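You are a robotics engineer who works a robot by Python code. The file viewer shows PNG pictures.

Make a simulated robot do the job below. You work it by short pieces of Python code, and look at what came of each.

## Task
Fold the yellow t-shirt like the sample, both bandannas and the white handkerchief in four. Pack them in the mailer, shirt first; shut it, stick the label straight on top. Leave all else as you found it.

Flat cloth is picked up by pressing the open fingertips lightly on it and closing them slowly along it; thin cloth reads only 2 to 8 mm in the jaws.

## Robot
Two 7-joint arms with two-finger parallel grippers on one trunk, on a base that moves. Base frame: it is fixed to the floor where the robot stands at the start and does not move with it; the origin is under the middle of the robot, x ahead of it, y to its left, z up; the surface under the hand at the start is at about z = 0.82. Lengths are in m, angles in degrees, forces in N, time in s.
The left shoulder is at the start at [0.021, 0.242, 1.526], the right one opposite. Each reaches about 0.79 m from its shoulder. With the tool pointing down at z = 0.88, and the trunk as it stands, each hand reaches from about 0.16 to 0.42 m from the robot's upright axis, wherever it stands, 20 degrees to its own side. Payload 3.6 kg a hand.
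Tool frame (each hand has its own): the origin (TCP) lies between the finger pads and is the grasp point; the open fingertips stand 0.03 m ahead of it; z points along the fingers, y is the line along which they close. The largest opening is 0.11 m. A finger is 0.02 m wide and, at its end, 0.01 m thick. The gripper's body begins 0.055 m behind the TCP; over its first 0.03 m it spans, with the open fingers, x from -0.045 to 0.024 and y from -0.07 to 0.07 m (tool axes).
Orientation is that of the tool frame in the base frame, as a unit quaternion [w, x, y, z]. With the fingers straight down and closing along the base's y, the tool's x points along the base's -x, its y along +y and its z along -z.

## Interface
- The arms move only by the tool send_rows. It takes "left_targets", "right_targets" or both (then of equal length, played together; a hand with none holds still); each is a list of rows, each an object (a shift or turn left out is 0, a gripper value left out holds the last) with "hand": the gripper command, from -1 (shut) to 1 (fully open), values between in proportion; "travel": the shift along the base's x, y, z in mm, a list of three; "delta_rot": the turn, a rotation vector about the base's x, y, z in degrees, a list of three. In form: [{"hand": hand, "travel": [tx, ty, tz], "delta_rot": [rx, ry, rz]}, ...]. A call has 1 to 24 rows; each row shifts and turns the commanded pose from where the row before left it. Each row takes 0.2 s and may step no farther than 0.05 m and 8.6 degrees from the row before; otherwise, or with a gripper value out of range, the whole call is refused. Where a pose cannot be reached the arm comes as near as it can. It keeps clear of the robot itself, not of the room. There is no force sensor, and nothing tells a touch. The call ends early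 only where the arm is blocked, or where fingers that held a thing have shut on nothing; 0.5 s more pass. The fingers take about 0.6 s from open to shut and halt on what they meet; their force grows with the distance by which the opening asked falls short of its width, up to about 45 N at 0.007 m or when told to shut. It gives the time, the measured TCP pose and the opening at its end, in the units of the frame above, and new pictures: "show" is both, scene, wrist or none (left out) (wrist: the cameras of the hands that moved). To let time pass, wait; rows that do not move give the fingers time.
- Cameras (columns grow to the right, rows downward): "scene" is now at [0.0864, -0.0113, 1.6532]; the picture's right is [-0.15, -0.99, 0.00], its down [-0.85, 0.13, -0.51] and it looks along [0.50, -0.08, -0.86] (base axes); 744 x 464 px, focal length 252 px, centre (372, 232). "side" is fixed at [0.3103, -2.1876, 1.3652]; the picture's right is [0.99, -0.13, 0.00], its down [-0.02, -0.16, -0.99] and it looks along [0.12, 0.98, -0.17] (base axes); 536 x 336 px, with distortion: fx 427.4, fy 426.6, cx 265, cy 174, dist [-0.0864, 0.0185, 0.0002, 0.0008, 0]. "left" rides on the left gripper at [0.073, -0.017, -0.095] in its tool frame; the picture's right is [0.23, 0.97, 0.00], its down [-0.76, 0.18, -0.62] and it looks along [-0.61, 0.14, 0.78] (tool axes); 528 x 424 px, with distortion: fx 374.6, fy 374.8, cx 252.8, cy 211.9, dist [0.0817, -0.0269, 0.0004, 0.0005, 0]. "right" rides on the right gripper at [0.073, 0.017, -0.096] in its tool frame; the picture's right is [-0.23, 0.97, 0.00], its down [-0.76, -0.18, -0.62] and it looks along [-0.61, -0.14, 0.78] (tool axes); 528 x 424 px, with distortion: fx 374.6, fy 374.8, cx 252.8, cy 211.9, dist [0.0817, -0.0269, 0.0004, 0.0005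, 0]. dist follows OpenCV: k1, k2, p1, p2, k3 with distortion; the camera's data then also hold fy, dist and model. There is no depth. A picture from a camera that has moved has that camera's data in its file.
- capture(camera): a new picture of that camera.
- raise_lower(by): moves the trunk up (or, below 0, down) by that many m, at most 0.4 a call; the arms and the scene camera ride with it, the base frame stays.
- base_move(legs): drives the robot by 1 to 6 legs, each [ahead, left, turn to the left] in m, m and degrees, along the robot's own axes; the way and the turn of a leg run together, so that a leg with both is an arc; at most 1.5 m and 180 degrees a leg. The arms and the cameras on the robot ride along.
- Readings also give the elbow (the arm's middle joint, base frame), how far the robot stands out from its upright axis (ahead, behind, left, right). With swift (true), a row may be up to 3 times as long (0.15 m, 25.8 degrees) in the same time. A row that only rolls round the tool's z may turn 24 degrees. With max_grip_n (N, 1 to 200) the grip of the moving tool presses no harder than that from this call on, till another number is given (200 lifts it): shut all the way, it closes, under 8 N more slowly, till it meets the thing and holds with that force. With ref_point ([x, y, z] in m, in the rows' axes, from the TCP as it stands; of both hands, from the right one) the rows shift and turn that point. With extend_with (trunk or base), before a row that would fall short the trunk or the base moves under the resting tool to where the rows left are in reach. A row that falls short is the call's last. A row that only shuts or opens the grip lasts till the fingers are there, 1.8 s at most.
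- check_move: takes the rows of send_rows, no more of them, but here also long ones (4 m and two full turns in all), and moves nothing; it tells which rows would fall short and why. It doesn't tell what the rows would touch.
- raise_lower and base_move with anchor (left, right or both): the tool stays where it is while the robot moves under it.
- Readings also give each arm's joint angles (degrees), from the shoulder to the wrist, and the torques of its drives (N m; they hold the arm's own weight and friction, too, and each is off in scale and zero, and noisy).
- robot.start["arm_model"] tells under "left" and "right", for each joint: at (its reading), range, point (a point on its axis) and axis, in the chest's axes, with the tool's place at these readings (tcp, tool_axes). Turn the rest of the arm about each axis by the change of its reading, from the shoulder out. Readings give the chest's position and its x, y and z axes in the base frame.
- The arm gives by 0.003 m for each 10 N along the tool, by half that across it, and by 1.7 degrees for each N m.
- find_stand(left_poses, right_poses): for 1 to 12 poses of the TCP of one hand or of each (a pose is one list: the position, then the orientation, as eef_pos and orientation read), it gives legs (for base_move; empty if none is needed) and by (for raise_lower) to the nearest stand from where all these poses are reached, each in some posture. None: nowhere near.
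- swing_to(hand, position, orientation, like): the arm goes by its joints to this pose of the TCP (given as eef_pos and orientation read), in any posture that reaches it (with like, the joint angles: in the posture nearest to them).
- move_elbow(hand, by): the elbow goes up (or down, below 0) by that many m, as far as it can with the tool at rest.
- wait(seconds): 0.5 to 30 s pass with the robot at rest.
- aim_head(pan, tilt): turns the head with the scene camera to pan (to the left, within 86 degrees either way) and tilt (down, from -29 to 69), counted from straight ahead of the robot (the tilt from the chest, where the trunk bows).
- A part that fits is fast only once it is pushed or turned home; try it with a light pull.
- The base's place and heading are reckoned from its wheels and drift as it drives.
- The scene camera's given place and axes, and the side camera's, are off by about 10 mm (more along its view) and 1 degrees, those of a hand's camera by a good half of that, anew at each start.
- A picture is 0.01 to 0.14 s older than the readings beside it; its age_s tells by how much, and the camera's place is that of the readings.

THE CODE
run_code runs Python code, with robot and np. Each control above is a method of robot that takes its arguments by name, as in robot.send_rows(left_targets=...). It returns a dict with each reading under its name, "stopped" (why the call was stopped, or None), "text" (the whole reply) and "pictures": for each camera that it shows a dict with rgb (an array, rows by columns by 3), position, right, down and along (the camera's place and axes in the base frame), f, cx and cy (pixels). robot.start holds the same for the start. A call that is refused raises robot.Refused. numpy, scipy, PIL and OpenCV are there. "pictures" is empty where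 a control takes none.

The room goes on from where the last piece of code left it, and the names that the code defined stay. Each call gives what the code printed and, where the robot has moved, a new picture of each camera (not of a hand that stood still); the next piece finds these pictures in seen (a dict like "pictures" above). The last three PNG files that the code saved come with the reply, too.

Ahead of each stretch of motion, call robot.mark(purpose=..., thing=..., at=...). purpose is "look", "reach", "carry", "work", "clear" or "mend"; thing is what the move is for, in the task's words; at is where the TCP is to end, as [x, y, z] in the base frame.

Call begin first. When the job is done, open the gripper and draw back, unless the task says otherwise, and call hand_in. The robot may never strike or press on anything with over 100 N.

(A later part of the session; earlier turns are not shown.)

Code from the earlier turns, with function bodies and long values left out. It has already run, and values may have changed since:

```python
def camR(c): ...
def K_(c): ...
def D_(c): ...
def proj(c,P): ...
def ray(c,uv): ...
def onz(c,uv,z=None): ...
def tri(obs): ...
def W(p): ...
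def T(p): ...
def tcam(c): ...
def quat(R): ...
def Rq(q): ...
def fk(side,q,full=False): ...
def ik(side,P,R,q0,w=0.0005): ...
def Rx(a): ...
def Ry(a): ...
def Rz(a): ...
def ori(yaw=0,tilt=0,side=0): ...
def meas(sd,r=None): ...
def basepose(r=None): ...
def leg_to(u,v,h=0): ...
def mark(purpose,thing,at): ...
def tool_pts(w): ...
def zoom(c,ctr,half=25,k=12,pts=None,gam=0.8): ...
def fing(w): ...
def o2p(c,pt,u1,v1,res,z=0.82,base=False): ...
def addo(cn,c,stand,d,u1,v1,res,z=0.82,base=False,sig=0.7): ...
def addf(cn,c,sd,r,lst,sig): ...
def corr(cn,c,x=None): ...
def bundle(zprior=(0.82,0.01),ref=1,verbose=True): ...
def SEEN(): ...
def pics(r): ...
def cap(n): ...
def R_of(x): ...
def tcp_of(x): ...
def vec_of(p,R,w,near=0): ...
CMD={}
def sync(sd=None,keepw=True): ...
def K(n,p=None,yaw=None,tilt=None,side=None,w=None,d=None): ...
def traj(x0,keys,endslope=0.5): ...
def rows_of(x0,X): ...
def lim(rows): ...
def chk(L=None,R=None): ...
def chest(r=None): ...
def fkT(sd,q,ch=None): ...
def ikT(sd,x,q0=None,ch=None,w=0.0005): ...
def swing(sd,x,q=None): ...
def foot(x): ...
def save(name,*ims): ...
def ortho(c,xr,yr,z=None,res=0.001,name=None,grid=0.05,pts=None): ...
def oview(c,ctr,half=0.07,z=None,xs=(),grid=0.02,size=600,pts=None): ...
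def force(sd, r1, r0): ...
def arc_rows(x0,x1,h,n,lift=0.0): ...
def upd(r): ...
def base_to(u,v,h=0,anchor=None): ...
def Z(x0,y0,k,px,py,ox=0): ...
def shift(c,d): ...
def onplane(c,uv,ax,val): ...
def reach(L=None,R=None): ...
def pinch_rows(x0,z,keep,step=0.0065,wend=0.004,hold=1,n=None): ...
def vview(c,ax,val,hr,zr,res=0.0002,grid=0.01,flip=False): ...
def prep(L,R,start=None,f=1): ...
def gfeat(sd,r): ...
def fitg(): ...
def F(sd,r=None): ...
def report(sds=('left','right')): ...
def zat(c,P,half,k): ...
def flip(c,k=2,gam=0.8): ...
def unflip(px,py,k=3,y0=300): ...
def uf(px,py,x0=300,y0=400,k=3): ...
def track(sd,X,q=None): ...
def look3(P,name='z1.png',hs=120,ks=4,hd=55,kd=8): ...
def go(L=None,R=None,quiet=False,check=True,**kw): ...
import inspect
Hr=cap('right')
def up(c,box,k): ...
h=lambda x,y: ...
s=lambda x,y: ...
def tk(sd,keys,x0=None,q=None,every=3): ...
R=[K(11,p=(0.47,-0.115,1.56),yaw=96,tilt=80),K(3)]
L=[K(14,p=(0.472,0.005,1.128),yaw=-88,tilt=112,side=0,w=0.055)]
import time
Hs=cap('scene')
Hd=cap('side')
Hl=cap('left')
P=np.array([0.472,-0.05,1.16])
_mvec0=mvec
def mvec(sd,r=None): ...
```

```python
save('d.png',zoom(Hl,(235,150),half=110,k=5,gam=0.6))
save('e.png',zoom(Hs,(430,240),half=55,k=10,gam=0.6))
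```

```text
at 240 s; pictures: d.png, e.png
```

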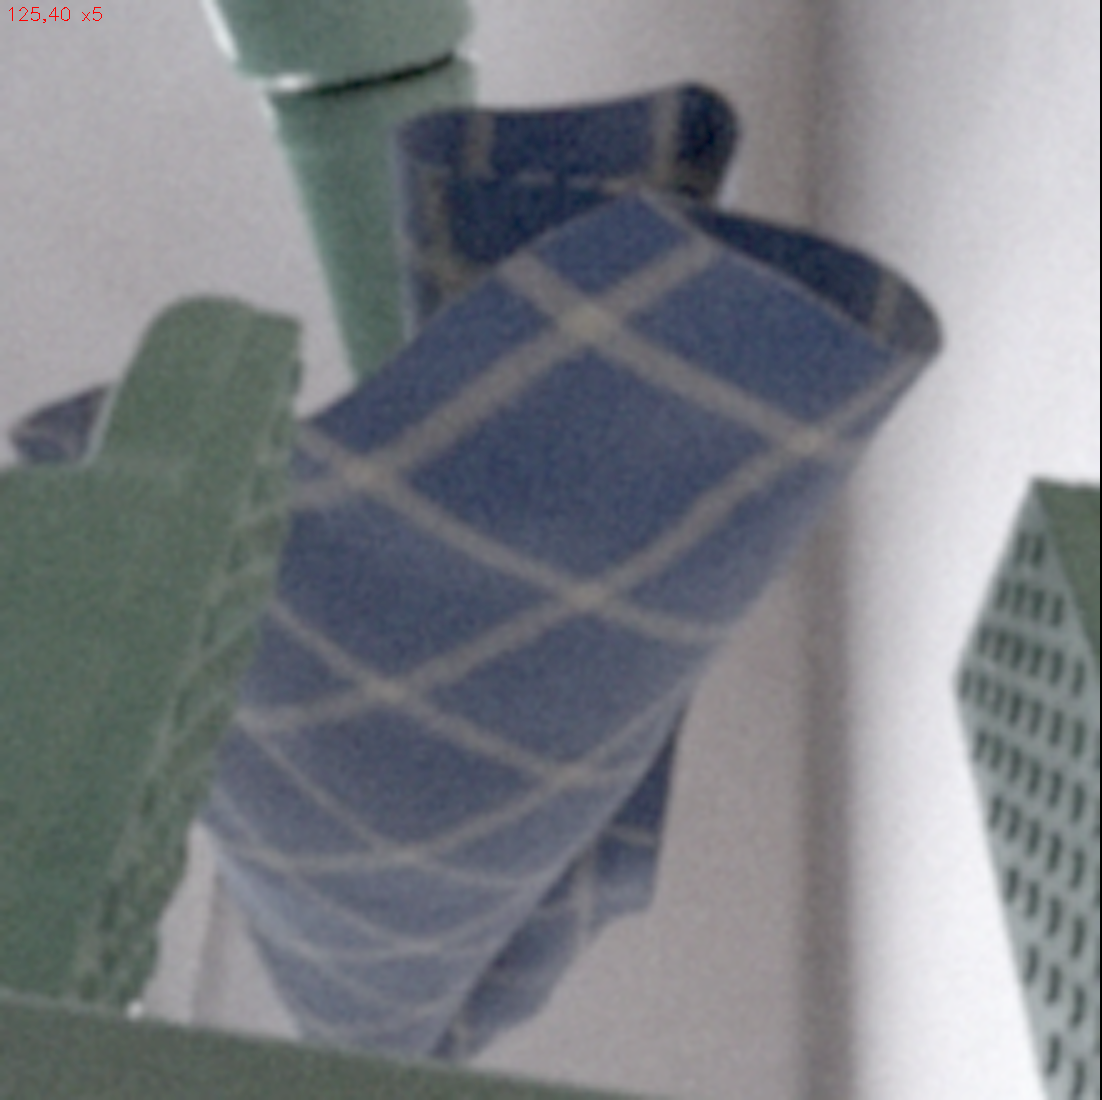

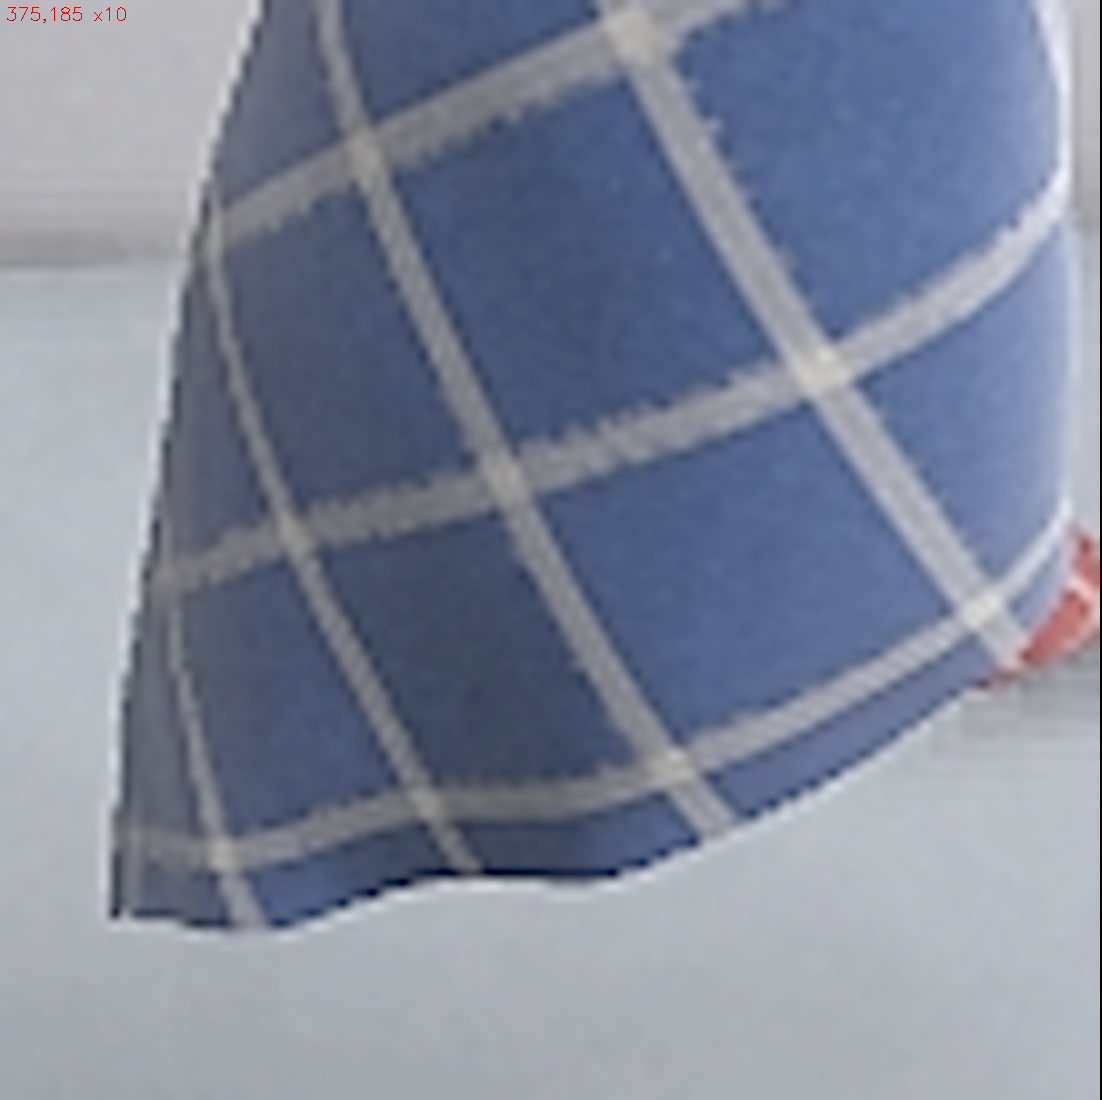

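```python
l=lambda x,y:Z(125,40,5,x,y); h=lambda x,y:Z(375,185,10,x,y); s=lambda x,y:Z(210,80,16,x,y)
Pt=tri([(Hl,l(640,190)),(Hs,h(115,915)),(Hd,s(615,1065))]);print('tip',Pt)
P1=tri([(Hl,l(590,320)),(Hs,h(130,845)),(Hd,s(605,1010))]);print('x1',P1)
P2=tri([(Hl,l(365,475)),(Hs,h(222,860)),(Hd,s(530,915))]);print('xB',P2)
P3=tri([(Hl,l(810,440)),(Hd,s(705,945))]);print('xC',P3)
P4=tri([(Hl,l(585,597)),(Hs,h(168,585))]);print('xD',P4)
print(tri([(Hl,l(640,190)),(Hs,h(115,915))]),tri([(Hl,l(590,320)),(Hs,h(130,845))]),tri([(Hl,l(365,475)),(Hs,h(222,860))]))
for a,b in[((430,805),(450,830)),((675,770),(385,740))]:
    print(tri([(Hs,h(*a)),(Hd,s(*b))]))
```

```text
tip (array([ 0.474, -0.056,  1.153]), [array([2. , 2.5]), array([ 0.2, -0.5]), array([-0.4,  0.2])])
x1 (array([ 0.473, -0.057,  1.172]), [array([2.7, 0.5]), array([0.1, 0.6]), array([-0.1, -0.2])])
xB (array([ 0.449, -0.063,  1.203]), [array([ 2.4, -8.2]), array([-2.8, -1.2]), array([-0.6, -0.5])])
xC (array([ 0.504, -0.064,  1.192]), [array([1.8, 0.1]), array([-0.2, -0.1])])
xD (array([ 0.481, -0.062,  1.228]), [array([0.4, 0.7]), array([0.2, 0.2])])
(array([ 0.473, -0.056,  1.152]), [array([0.7, 1. ]), array([0.2, 0.3])]) (array([ 0.472, -0.058,  1.173]), [array([1. , 1.5]), array([0.3, 0.5])]) (array([ 0.446, -0.065,  1.21 ]), [array([-3.4, -4.4]), array([-1.3, -2. ])])
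(array([ 0.433, -0.094,  1.23 ]), [array([0.2, 1.2]), array([ 0.3, -0.2])])
(array([ 0.416, -0.119,  1.258]), [array([0.1, 0.6]), array([ 0.2, -0.1])])
at 240 s; pictures: none, as the robot has not moved
```

```python
x=mvec('right'); off=np.array([0.473,-0.057,1.153])-x[:3]
Rt=np.array([0.47,-0.115,1.56]); c3=Rt+[0,0,0.0016]+Rz(48-x[3])@off; print(c3)
d=ori(-56,116,0)[:,2]
R=[K(7,p=Rt,yaw=48,tilt=80),K(2)]
L=[K(9,p=c3-0.02*d+[0,0,0.003],yaw=-56,tilt=116,w=0.05)]
tk('right',R); tk('left',L)
go(L,R); time.sleep(1.5)
Hs=cap('scene');Hd=cap('side');Hl=cap('left')
save('f.png',zat(Hs,c3,40,10),zat(Hl,c3,100,4))
```

```text
[ 0.515 -0.077  1.153]
r [ 0.47  -0.115  1.56 ] [74. 80. -1.] q [ 84.  49. -28. 114. 134. -73.  21.] err [0. 0.] elb [ 0.33 -0.47  1.36] wr [ 0.41 -0.32  1.6 ]
r [ 0.47  -0.115  1.56 ] [50. 80. -1.] q [ 95.  54. -36. 128. 107. -75.  56.] err [0. 0.] elb [ 0.31 -0.49  1.4 ] wr [ 0.33 -0.28  1.6 ]
r [ 0.47  -0.115  1.56 ] [48. 80. -1.] q [ 96.  54. -37. 129. 105. -76.  60.] err [0. 0.] elb [ 0.31 -0.49  1.4 ] wr [ 0.32 -0.27  1.6 ]
l [ 0.482 -0.015  1.134] [-79. 113.   0.] q [  7.  13. -24.  93. 148. -66. -85.] err [0. 0.] elb [0.18 0.3  1.06] wr [0.44 0.18 1.05]
l [ 0.495 -0.043  1.142] [-65. 115.   0.] q [  2.   4. -22.  97. 138. -53. -94.] err [0. 0.] elb [0.14 0.25 1.05] wr [0.41 0.14 1.05]
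l [ 0.505 -0.063  1.147] [-56. 116.   0.] q [  -2.   -4.  -21.   98.  132.  -47. -103.] err [0. 0.] elb [0.12 0.2  1.05] wr [0.39 0.1  1.05]
stretched 9 -> 10
L tip [ 0.505 -0.064  1.148] ang [-56.1 115.5   0.2] w 0.0511 | err [-0.2 -0.9  1.1] F [0.4 0.4 0.5] 
   q [-1.3, -1.3, -23.8, 98.6, 134.1, -42.3, -105.4] elb [0.13 0.22 1.05]
R tip [ 0.469 -0.116  1.561] ang [46.7 80.   1. ] w 0.0014 | err [-0.7 -0.5  1.3] F [-0.3  0.   0.3] 
   q [99.1, 55.7, -40.1, 128.8, 105.9, -72.9, 58.9] elb [ 0.31 -0.49  1.41]
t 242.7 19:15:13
at 244 s; pictures: scene, right, left, side, f.png
```

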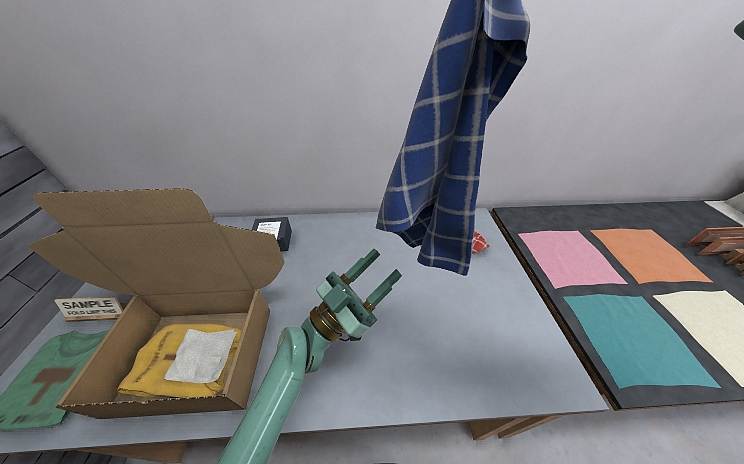

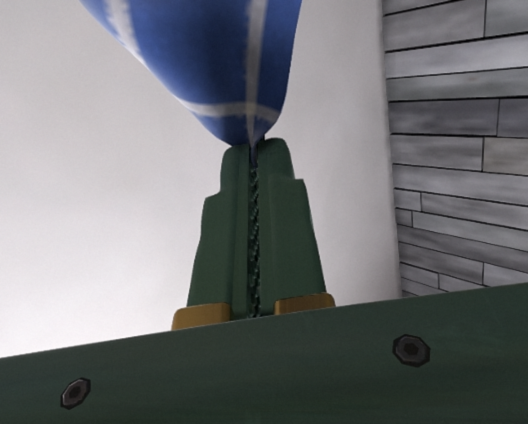

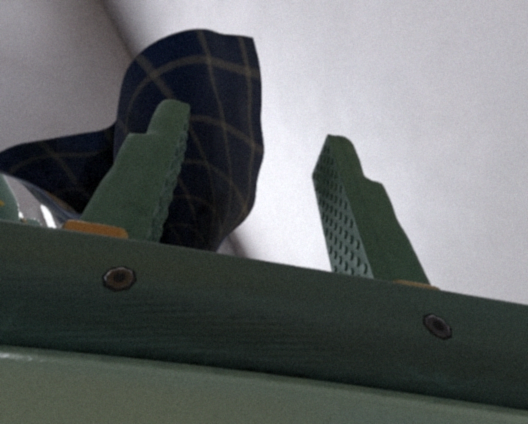

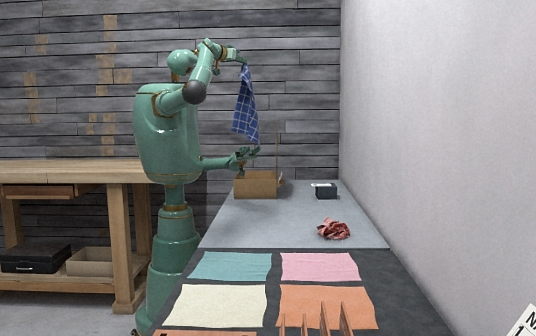

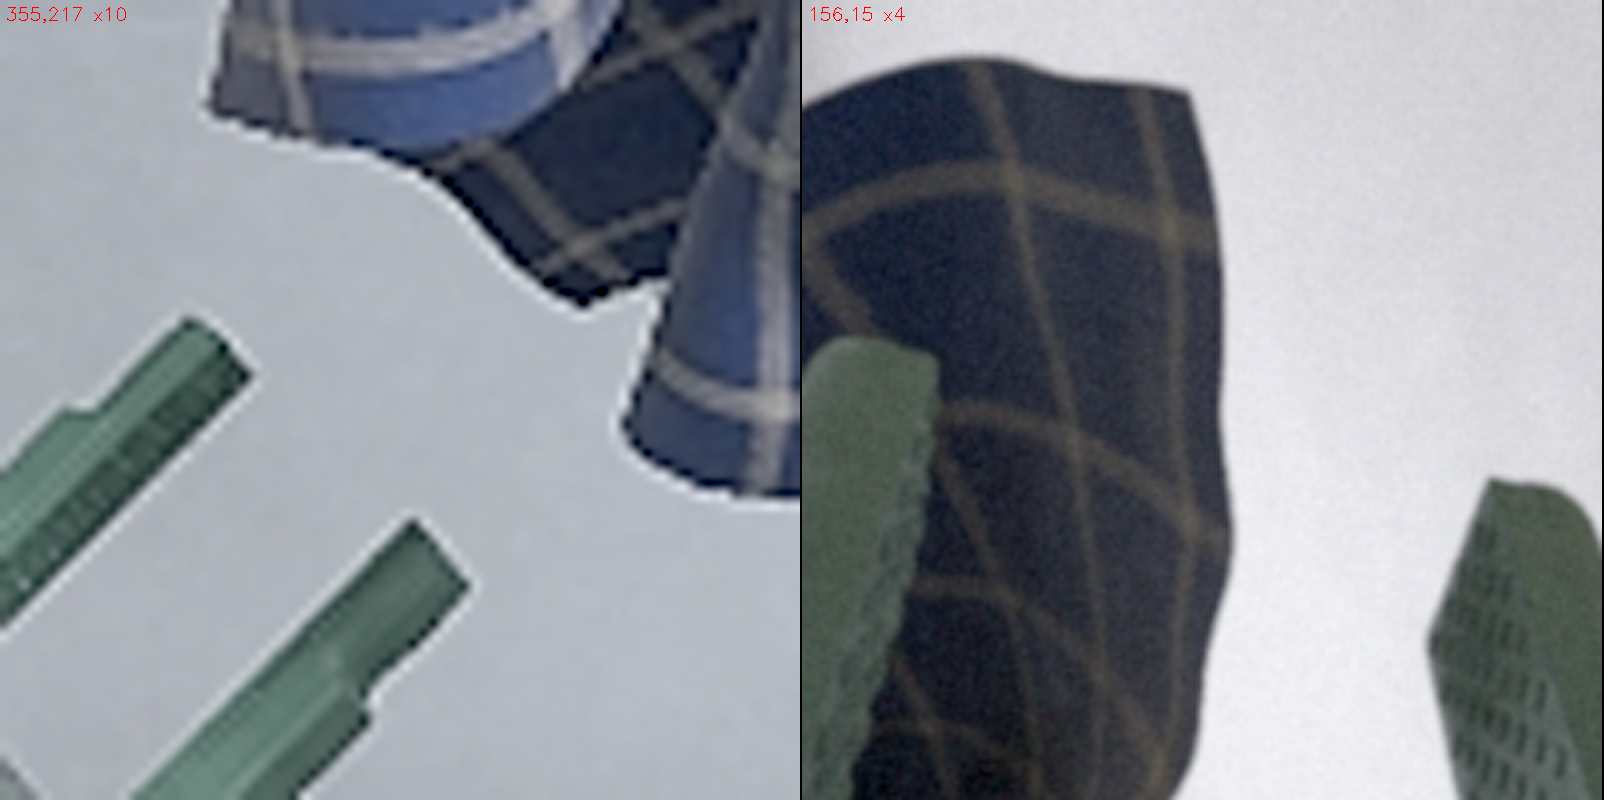

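```python
Hs2=cap('scene');Hl2=cap('left');Hd2=cap('side')
print(np.abs(Hl2['rgb'].astype(int)-Hl['rgb']).mean())
save('g.png',zat(Hs2,c3,40,10),zat(Hl2,c3,100,4))
save('h.png',zat(Hd2,c3+[0,0,0.1],35,14),zoom(Hs2,(435,180),half=100,k=5,gam=0.6))
```

```text
5.551251012483323
at 244 s; pictures: g.png, h.png
```

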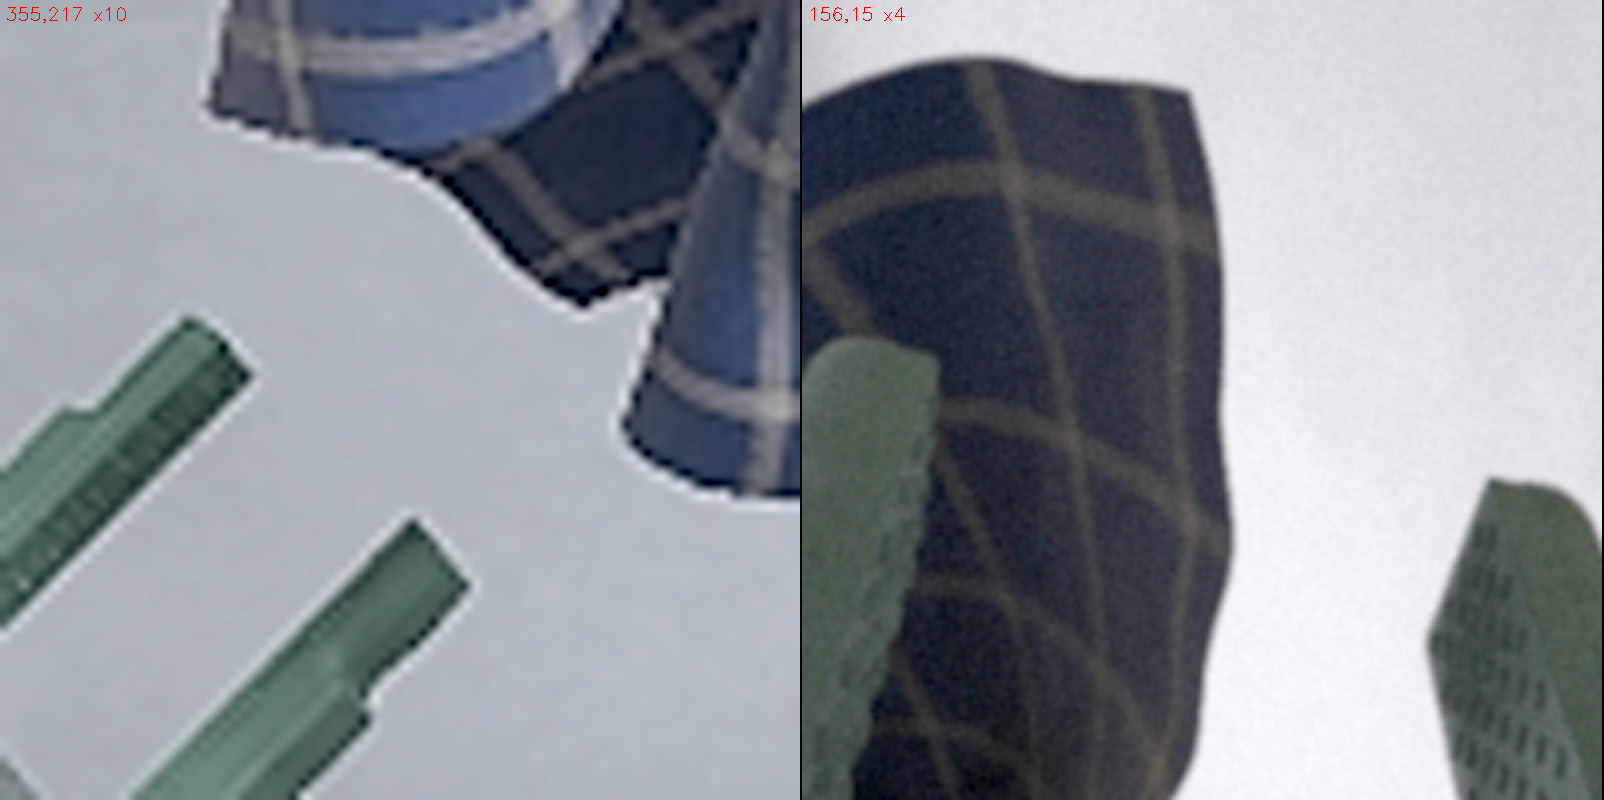

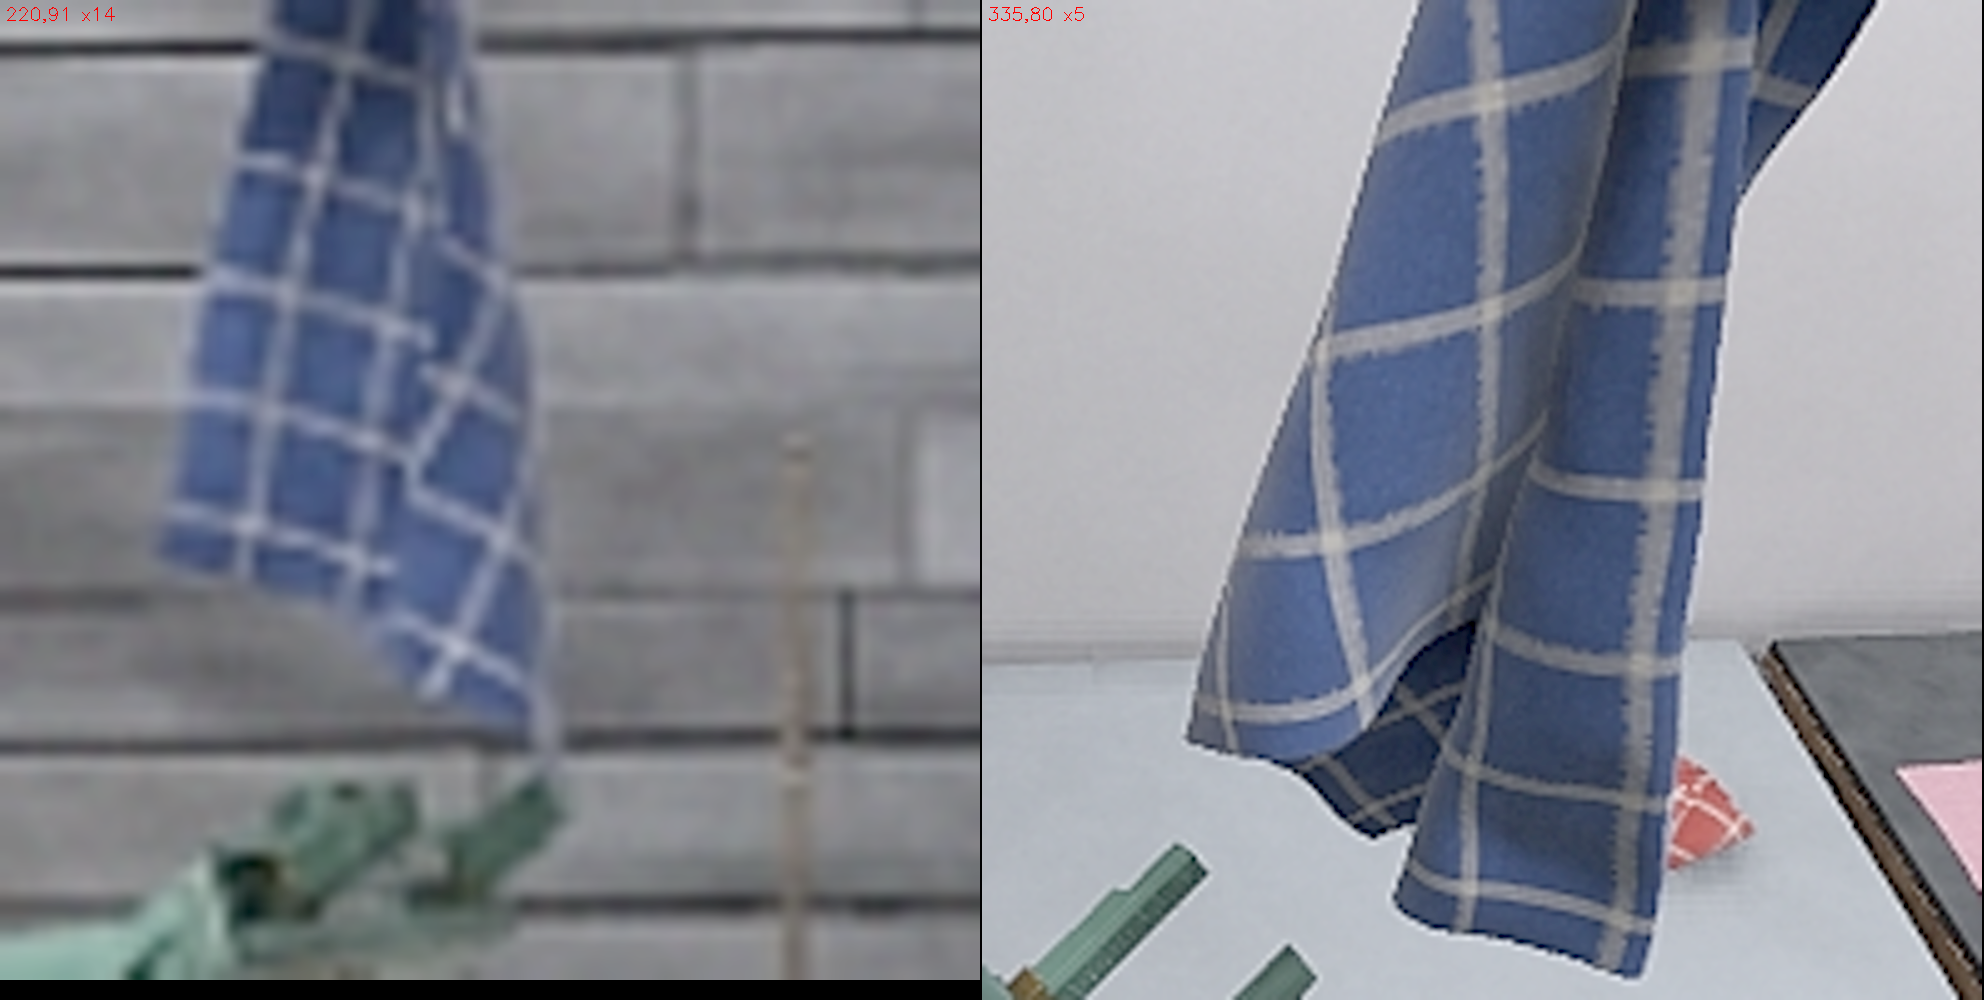

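```python
h=lambda x,y:Z(355,217,10,x,y); l=lambda x,y:Z(156,15,4,x,y,802); s=lambda x,y:Z(220,91,14,x,y)
Pt=tri([(Hl2,l(1190,92)),(Hs2,h(585,305))]);print('tip',Pt,tri([(Hl2,l(1190,92)),(Hs2,h(585,305)),(Hd2,s(548,768))]))
P1=tri([(Hl2,l(1168,225)),(Hs2,h(578,252))]);print('x1',P1)
P2=tri([(Hl2,l(1192,520)),(Hs2,h(490,145))]);print('xB',P2)
print('xD',tri([(Hl2,l(1075,435)),(Hs2,h(650,35))]))
print('xC',tri([(Hl2,l(1015,185)),(Hd2,s(545,695))]))
print(mvec('left'))
```

```text
tip (array([ 0.536, -0.116,  1.154]), [array([3.5, 3. ]), array([0.9, 0.6])]) (array([ 0.534, -0.116,  1.159]), [array([-2.4, 12.5]), array([ 1.3, -0.2]), array([0.4, 1. ])])
x1 (array([ 0.535, -0.112,  1.17 ]), [array([3.2, 2.8]), array([0.9, 0.6])])
xB (array([ 0.533, -0.091,  1.202]), [array([0.7, 0.7]), array([0.3, 0.1])])
xD (array([ 0.534, -0.12 ,  1.223]), [array([4.6, 4. ]), array([1.9, 1.1])])
xC (array([ 0.531, -0.146,  1.192]), [array([ 2.6, -1.7]), array([-0.3, -0.2])])
[  0.505  -0.063   1.148 -56.123 115.502   0.216   0.051]
at 244 s; pictures: none, as the robot has not moved
```

```python
mark('reach','blue bandanna',(0.535,-0.10,1.16))
L=[K(3,p=(0.526,-0.085,1.152),yaw=-72,tilt=116),K(3,p=(0.535,-0.124,1.170),yaw=-82,tilt=116,w=0.036),K(1,w=0.0),K(1)]
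X=traj(CMD['left'],L); X[6:,6]=0; X[:6,6]=np.maximum(X[:6,6],0.036)
go(X); time.sleep(0.5)
Hs=cap('scene');Hl=cap('left');Hd=cap('side'); P=mvec('left')[:3]
save('a1.png',zat(Hs,P,40,10),zat(Hl,P,100,4))
```

```text
L tip [ 0.534 -0.124  1.171] ang [-82.  115.7  -0.1] w 0.0018 | err [-0.9 -0.5  0.9] F [0.5 0.3 1. ] 
   q [22.6, -2.1, -29.9, 75.4, 144.4, -63.9, -86.6] elb [0.25 0.21 1.08]
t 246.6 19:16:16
at 247 s; pictures: scene, left, side, a1.png
```

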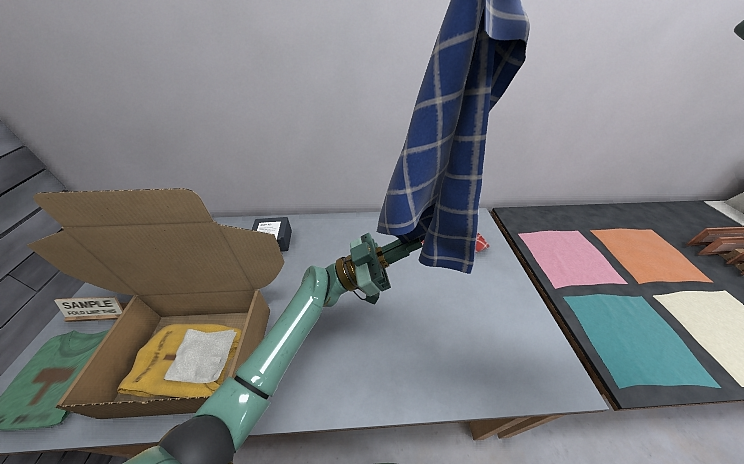

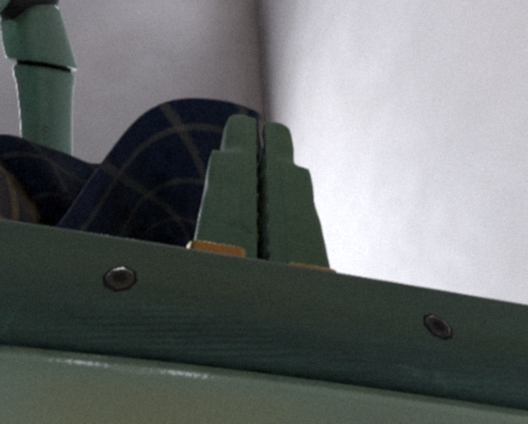

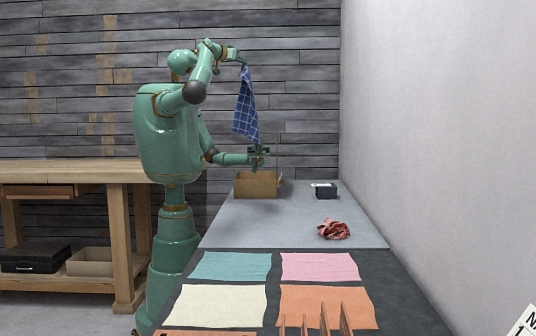

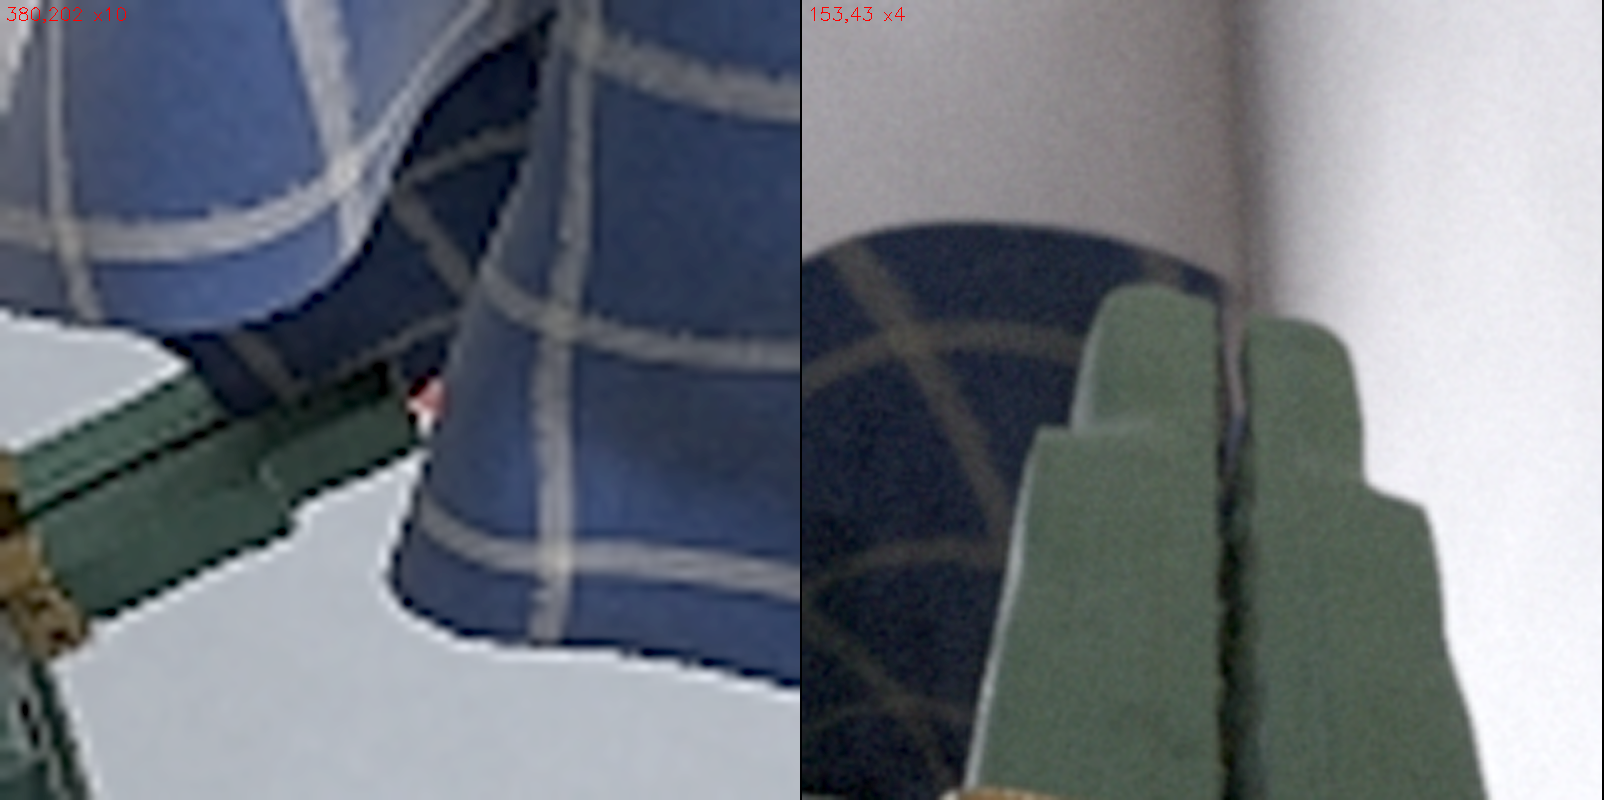

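```python
L=[K(7,p=(0.52,0.0,1.30),yaw=-80,tilt=62),K(7,p=(0.51,0.0,1.37),yaw=-75,tilt=15),K(3)]
R=[K(7,p=(0.48,-0.27,1.42),yaw=62,tilt=82),K(7,p=(0.48,-0.22,1.10),yaw=72,tilt=92),K(3,p=(0.48,-0.22,1.05),yaw=75,tilt=100)]
XL,_=tk('left',L); XR,_=tk('right',R)
print(np.linalg.norm(XL[:,:3]-XR[:,:3],axis=1))
print(reach(XL,XR))
```

```text
l [ 0.529 -0.067  1.221] [-81.  96.   0.] q [ 32.  22. -40. 102. 122. -44. -53.] err [0. 0.] elb [0.29 0.33 1.12] wr [0.5  0.15 1.2 ]
l [ 0.522 -0.006  1.284] [-80.  70.   0.] q [ 60.  40. -50. 116. 111. -56.  -6.] err [0. 0.] elb [0.34 0.42 1.25] wr [0.49 0.2  1.36]
l [0.516 0.    1.327] [-79.  45.   0.] q [ 88.  36. -63. 110. 122. -82.  20.] err [0. 0.] elb [0.39 0.4  1.36] wr [0.49 0.15 1.48]
l [0.511 0.    1.361] [-76.  21.   0.] q [ 110.   23.  -76.   94.  142. -106.   34.] err [0. 0.] elb [0.4  0.33 1.46] wr [0.49 0.08 1.57]
l [0.51 0.   1.37] [-75.  15.   0.] q [ 115.   19.  -80.   89.  149. -112.   36.] err [0. 0.] elb [0.4  0.31 1.49] wr [0.5  0.06 1.58]
l [0.51 0.   1.37] [-75.  15.   0.] q [ 115.   19.  -80.   89.  149. -112.   36.] err [0. 0.] elb [0.4  0.31 1.49] wr [0.5  0.06 1.58]
r [ 0.475 -0.187  1.516] [53. 81. -1.] q [ 76.  73. -27. 129. 121. -57.  27.] err [0. 0.] elb [ 0.22 -0.54  1.36] wr [ 0.34 -0.36  1.55]
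r [ 0.48  -0.263  1.447] [60. 82. -1.] q [ 98.  94. -72. 122. 163. -47. -33.] err [0.002 0.005] elb [ 0.12 -0.56  1.37] wr [ 0.37 -0.45  1.48]
r [ 0.48  -0.26   1.338] [65. 84. -1.] q [ 155.  102. -146.  123.  163.  -49.  -52.] err [0.324 0.577] elb [ 0.12 -0.55  1.31] wr [ 0.38 -0.46  1.36]
r [ 0.48  -0.23   1.176] [70. 88. -1.] q [ 124.   91. -146.  126.  163.  -24.  -85.] err [11.882 20.473] elb [ 0.14 -0.56  1.35] wr [ 0.37 -0.41  1.25]
r [ 0.48  -0.22   1.079] [73. 95. -1.] q [ -1.  43. -11.  91. 163. -76. -82.] err [0. 0.] elb [ 0.13 -0.45  1.13] wr [ 0.41 -0.43  1.06]
r [ 0.48 -0.22  1.05] [ 75. 100.  -1.] q [  1.  31.  -5.  79. 163. -94. -77.] err [0. 0.] elb [ 0.14 -0.41  1.1 ] wr [ 0.42 -0.43  1.01]
[0.372 0.345 0.323 0.311 0.308 0.307 0.298 0.279 0.263 0.259 0.272 0.297 0.326 0.35  0.366 0.38  0.389]
stretched 17 -> 20
every row is in reach
at 247 s; pictures: scene, side
```

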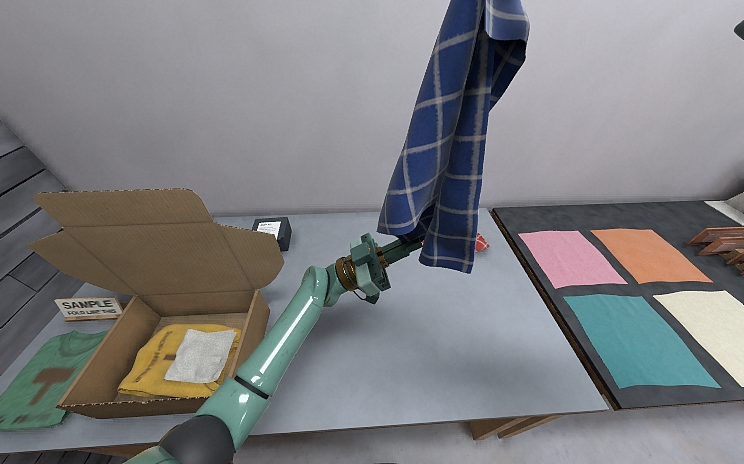

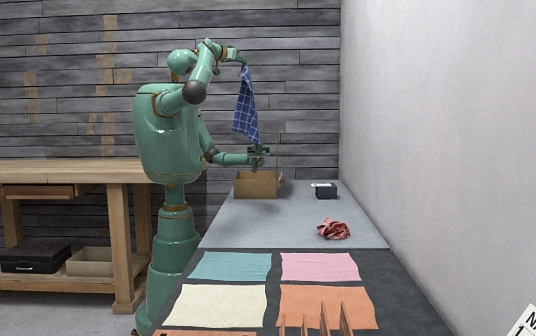

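```python
L=[K(7,p=(0.51,0.09,1.31),yaw=-72,tilt=62),K(7,p=(0.52,0.07,1.37),yaw=-70,tilt=15),K(3)]
R=[K(7,p=(0.53,-0.17,1.43),yaw=52,tilt=80),K(7,p=(0.52,-0.12,1.12),yaw=62,tilt=88),K(3,p=(0.51,-0.13,1.06),yaw=65,tilt=96)]
XL,_=tk('left',L); XR,_=tk('right',R)
print(np.linalg.norm(XL[:,:3]-XR[:,:3],axis=1))
print(reach(XL,XR))
```

```text
l [ 0.523 -0.025  1.226] [-78.  96.   0.] q [ 28.  28. -36. 109. 121. -42. -51.] err [0. 0.] elb [0.26 0.37 1.12] wr [0.48 0.19 1.2 ]
l [0.511 0.08  1.295] [-73.  70.   0.] q [ 52.  56. -40. 124. 115. -54.  -6.] err [0. 0.] elb [0.28 0.48 1.26] wr [0.45 0.28 1.37]
l [0.512 0.086 1.334] [-71.  45.   0.] q [ 83.  49. -55. 117. 126. -87.  23.] err [0. 0.] elb [0.34 0.46 1.35] wr [0.46 0.23 1.49]
l [0.518 0.074 1.363] [-70.  21.   0.] q [ 107.   34.  -72.  100.  144. -112.   38.] err [0. 0.] elb [0.38 0.39 1.45] wr [0.49 0.15 1.57]
l [0.52 0.07 1.37] [-70.  15.   0.] q [ 112.   29.  -77.   94.  150. -118.   40.] err [0. 0.] elb [0.39 0.36 1.47] wr [0.5  0.12 1.58]
l [0.52 0.07 1.37] [-70.  15.   0.] q [ 112.   29.  -77.   94.  150. -118.   40.] err [0. 0.] elb [0.39 0.36 1.47] wr [0.5  0.12 1.58]
r [ 0.498 -0.14   1.519] [49. 80. -1.] q [ 86.  62. -37. 130. 104. -64.  46.] err [0. 0.] elb [ 0.28 -0.51  1.37] wr [ 0.35 -0.3   1.56]
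r [ 0.527 -0.167  1.455] [51. 80. -1.] q [ 69.  69. -34. 129. 104. -50.  26.] err [0. 0.] elb [ 0.25 -0.53  1.34] wr [ 0.39 -0.33  1.49]
r [ 0.529 -0.16   1.353] [54. 81. -1.] q [ 48.  73. -35. 133.  96. -30.   8.] err [0. 0.] elb [ 0.21 -0.54  1.31] wr [ 0.4  -0.33  1.39]
r [ 0.524 -0.13   1.198] [59. 85. -1.] q [ 17.  58. -31. 124. 110. -21. -42.] err [0.    0.001] elb [ 0.19 -0.5   1.2 ] wr [ 0.41 -0.32  1.22]
r [ 0.517 -0.122  1.095] [63. 91. -1.] q [  2.  36. -19. 106. 133. -44. -76.] err [0. 0.] elb [ 0.14 -0.42  1.11] wr [ 0.41 -0.32  1.09]
r [ 0.51 -0.13  1.06] [65. 96. -1.] q [ -0.  29. -15.  95. 145. -58. -86.] err [0. 0.] elb [ 0.14 -0.39  1.09] wr [ 0.41 -0.33  1.04]
[0.37  0.341 0.316 0.301 0.296 0.295 0.287 0.267 0.247 0.237 0.243 0.263 0.289 0.314 0.336 0.355 0.369]
stretched 17 -> 19
every row is in reach
at 247 s; pictures: scene, side
```

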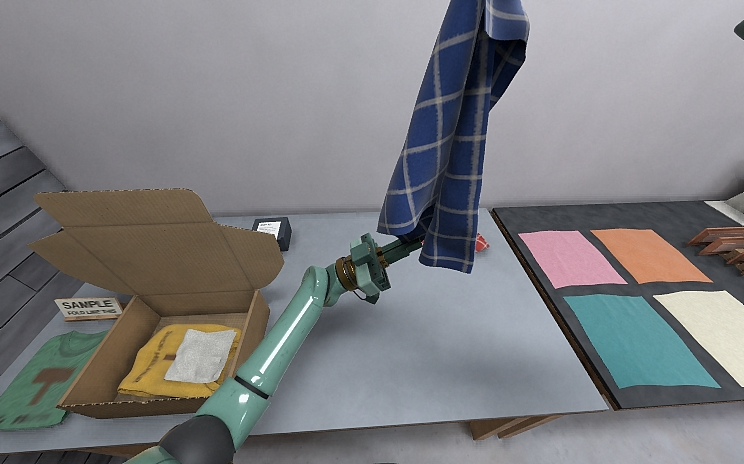

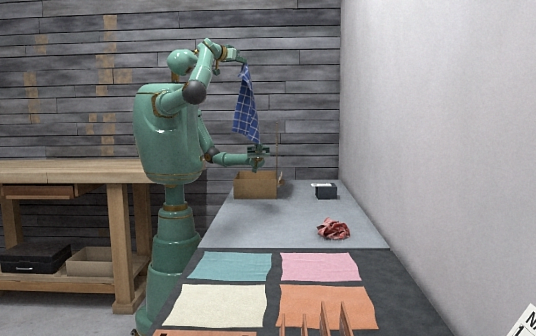

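```python
XR[:13,6]=0; XR[13:,6]=0.05
mark('reach','blue bandanna',(0.51,-0.05,1.06))
go(XL,XR); time.sleep(2)
def caps():
    global Hs,Hd,Hl,Hr
    Hs=cap('scene');Hd=cap('side');Hl=cap('left');Hr=cap('right')
NP=[0]
def sv(*ims):
    NP[0]+=1; save('p%d.png'%NP[0],*ims)
caps()
P=np.array([0.52,0.05,1.12])
sv(zat(Hs,P,110,4),zat(Hd,P,55,8))
```

```text
stretched 17 -> 19
L tip [0.52 0.07 1.37] ang [-69.7  14.7  -0.2] w 0.0018 | err [-0.1  0.5  0.3] F [ 0.  -0.5  1.2] 
   q [113.5, 29.3, -78.4, 93.6, 150.7, -117.2, 39.7] elb [0.38 0.36 1.48]
R tip [ 0.51  -0.13   1.062] ang [64.2 96.1  0.2] w 0.0497 | err [-0.3 -0.   1.7] F [-0.6 -0.4  1.1] 
   q [0.0, 29.4, -15.4, 95.3, 145.4, -57.9, -86.2] elb [ 0.14 -0.39  1.09]
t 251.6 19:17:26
at 255 s; pictures: scene, right, left, side, p1.png
```

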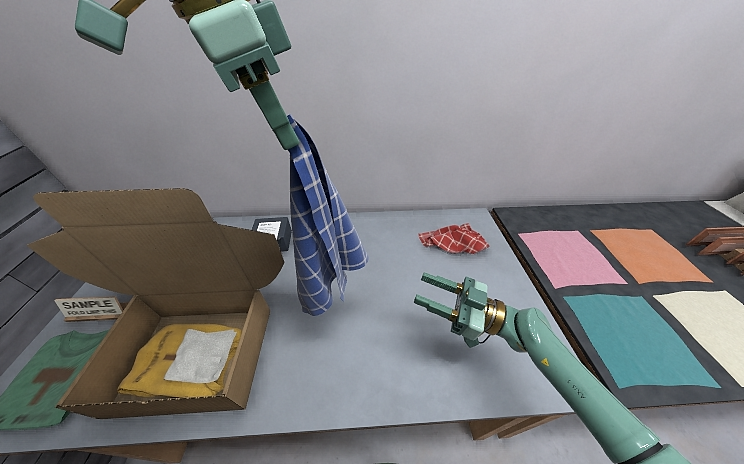

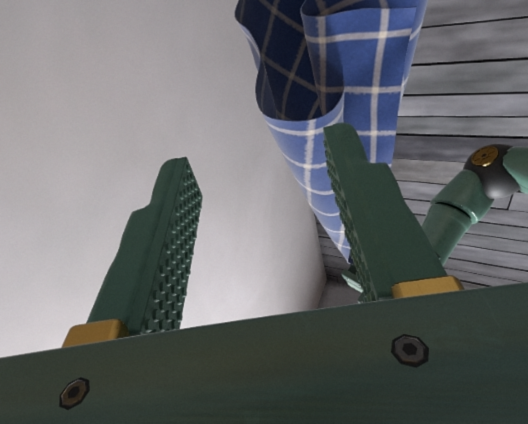

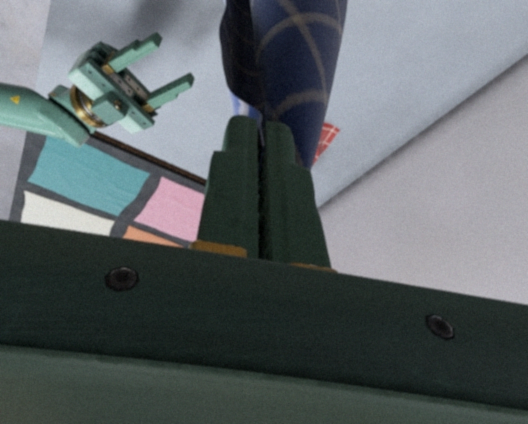

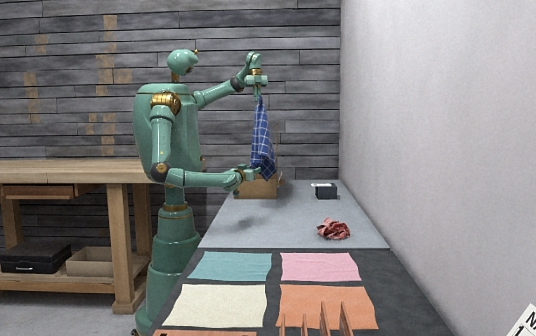

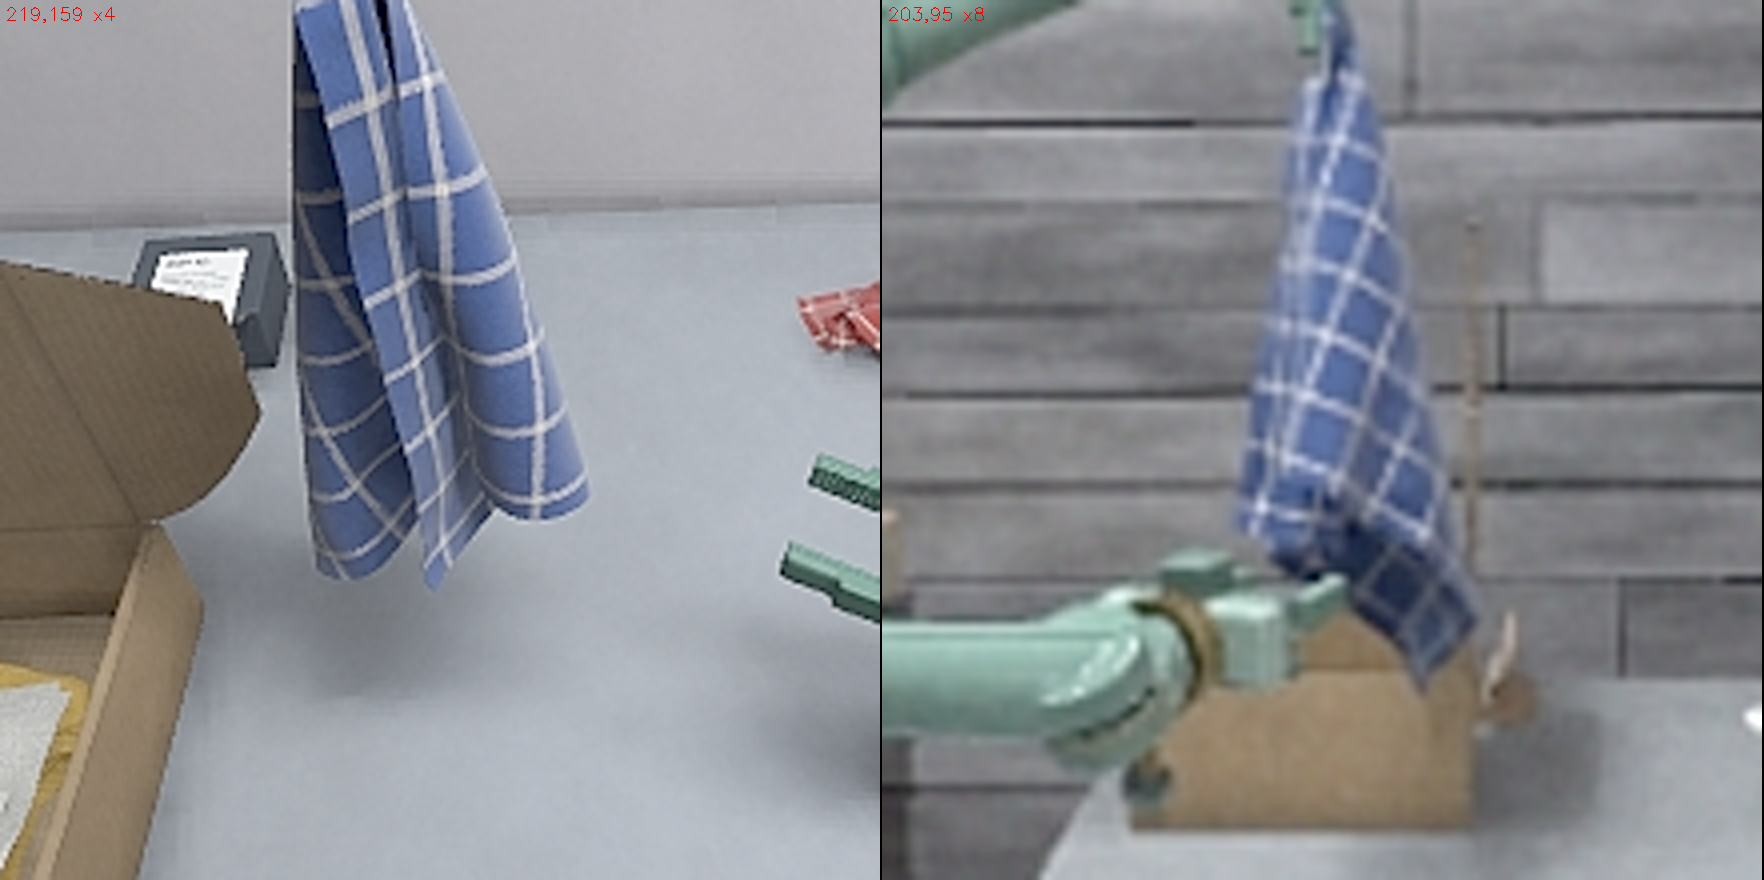

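```python
sv(zoom(Hs,(300,160),half=55,k=9,gam=0.6),zoom(Hs,(330,270),half=55,k=9,gam=0.6))
sv(zoom(Hr,(330,110),half=110,k=5,gam=0.6),zoom(Hl,(280,90),half=90,k=5,gam=0.5))
```

```text
at 255 s; pictures: p2.png
```

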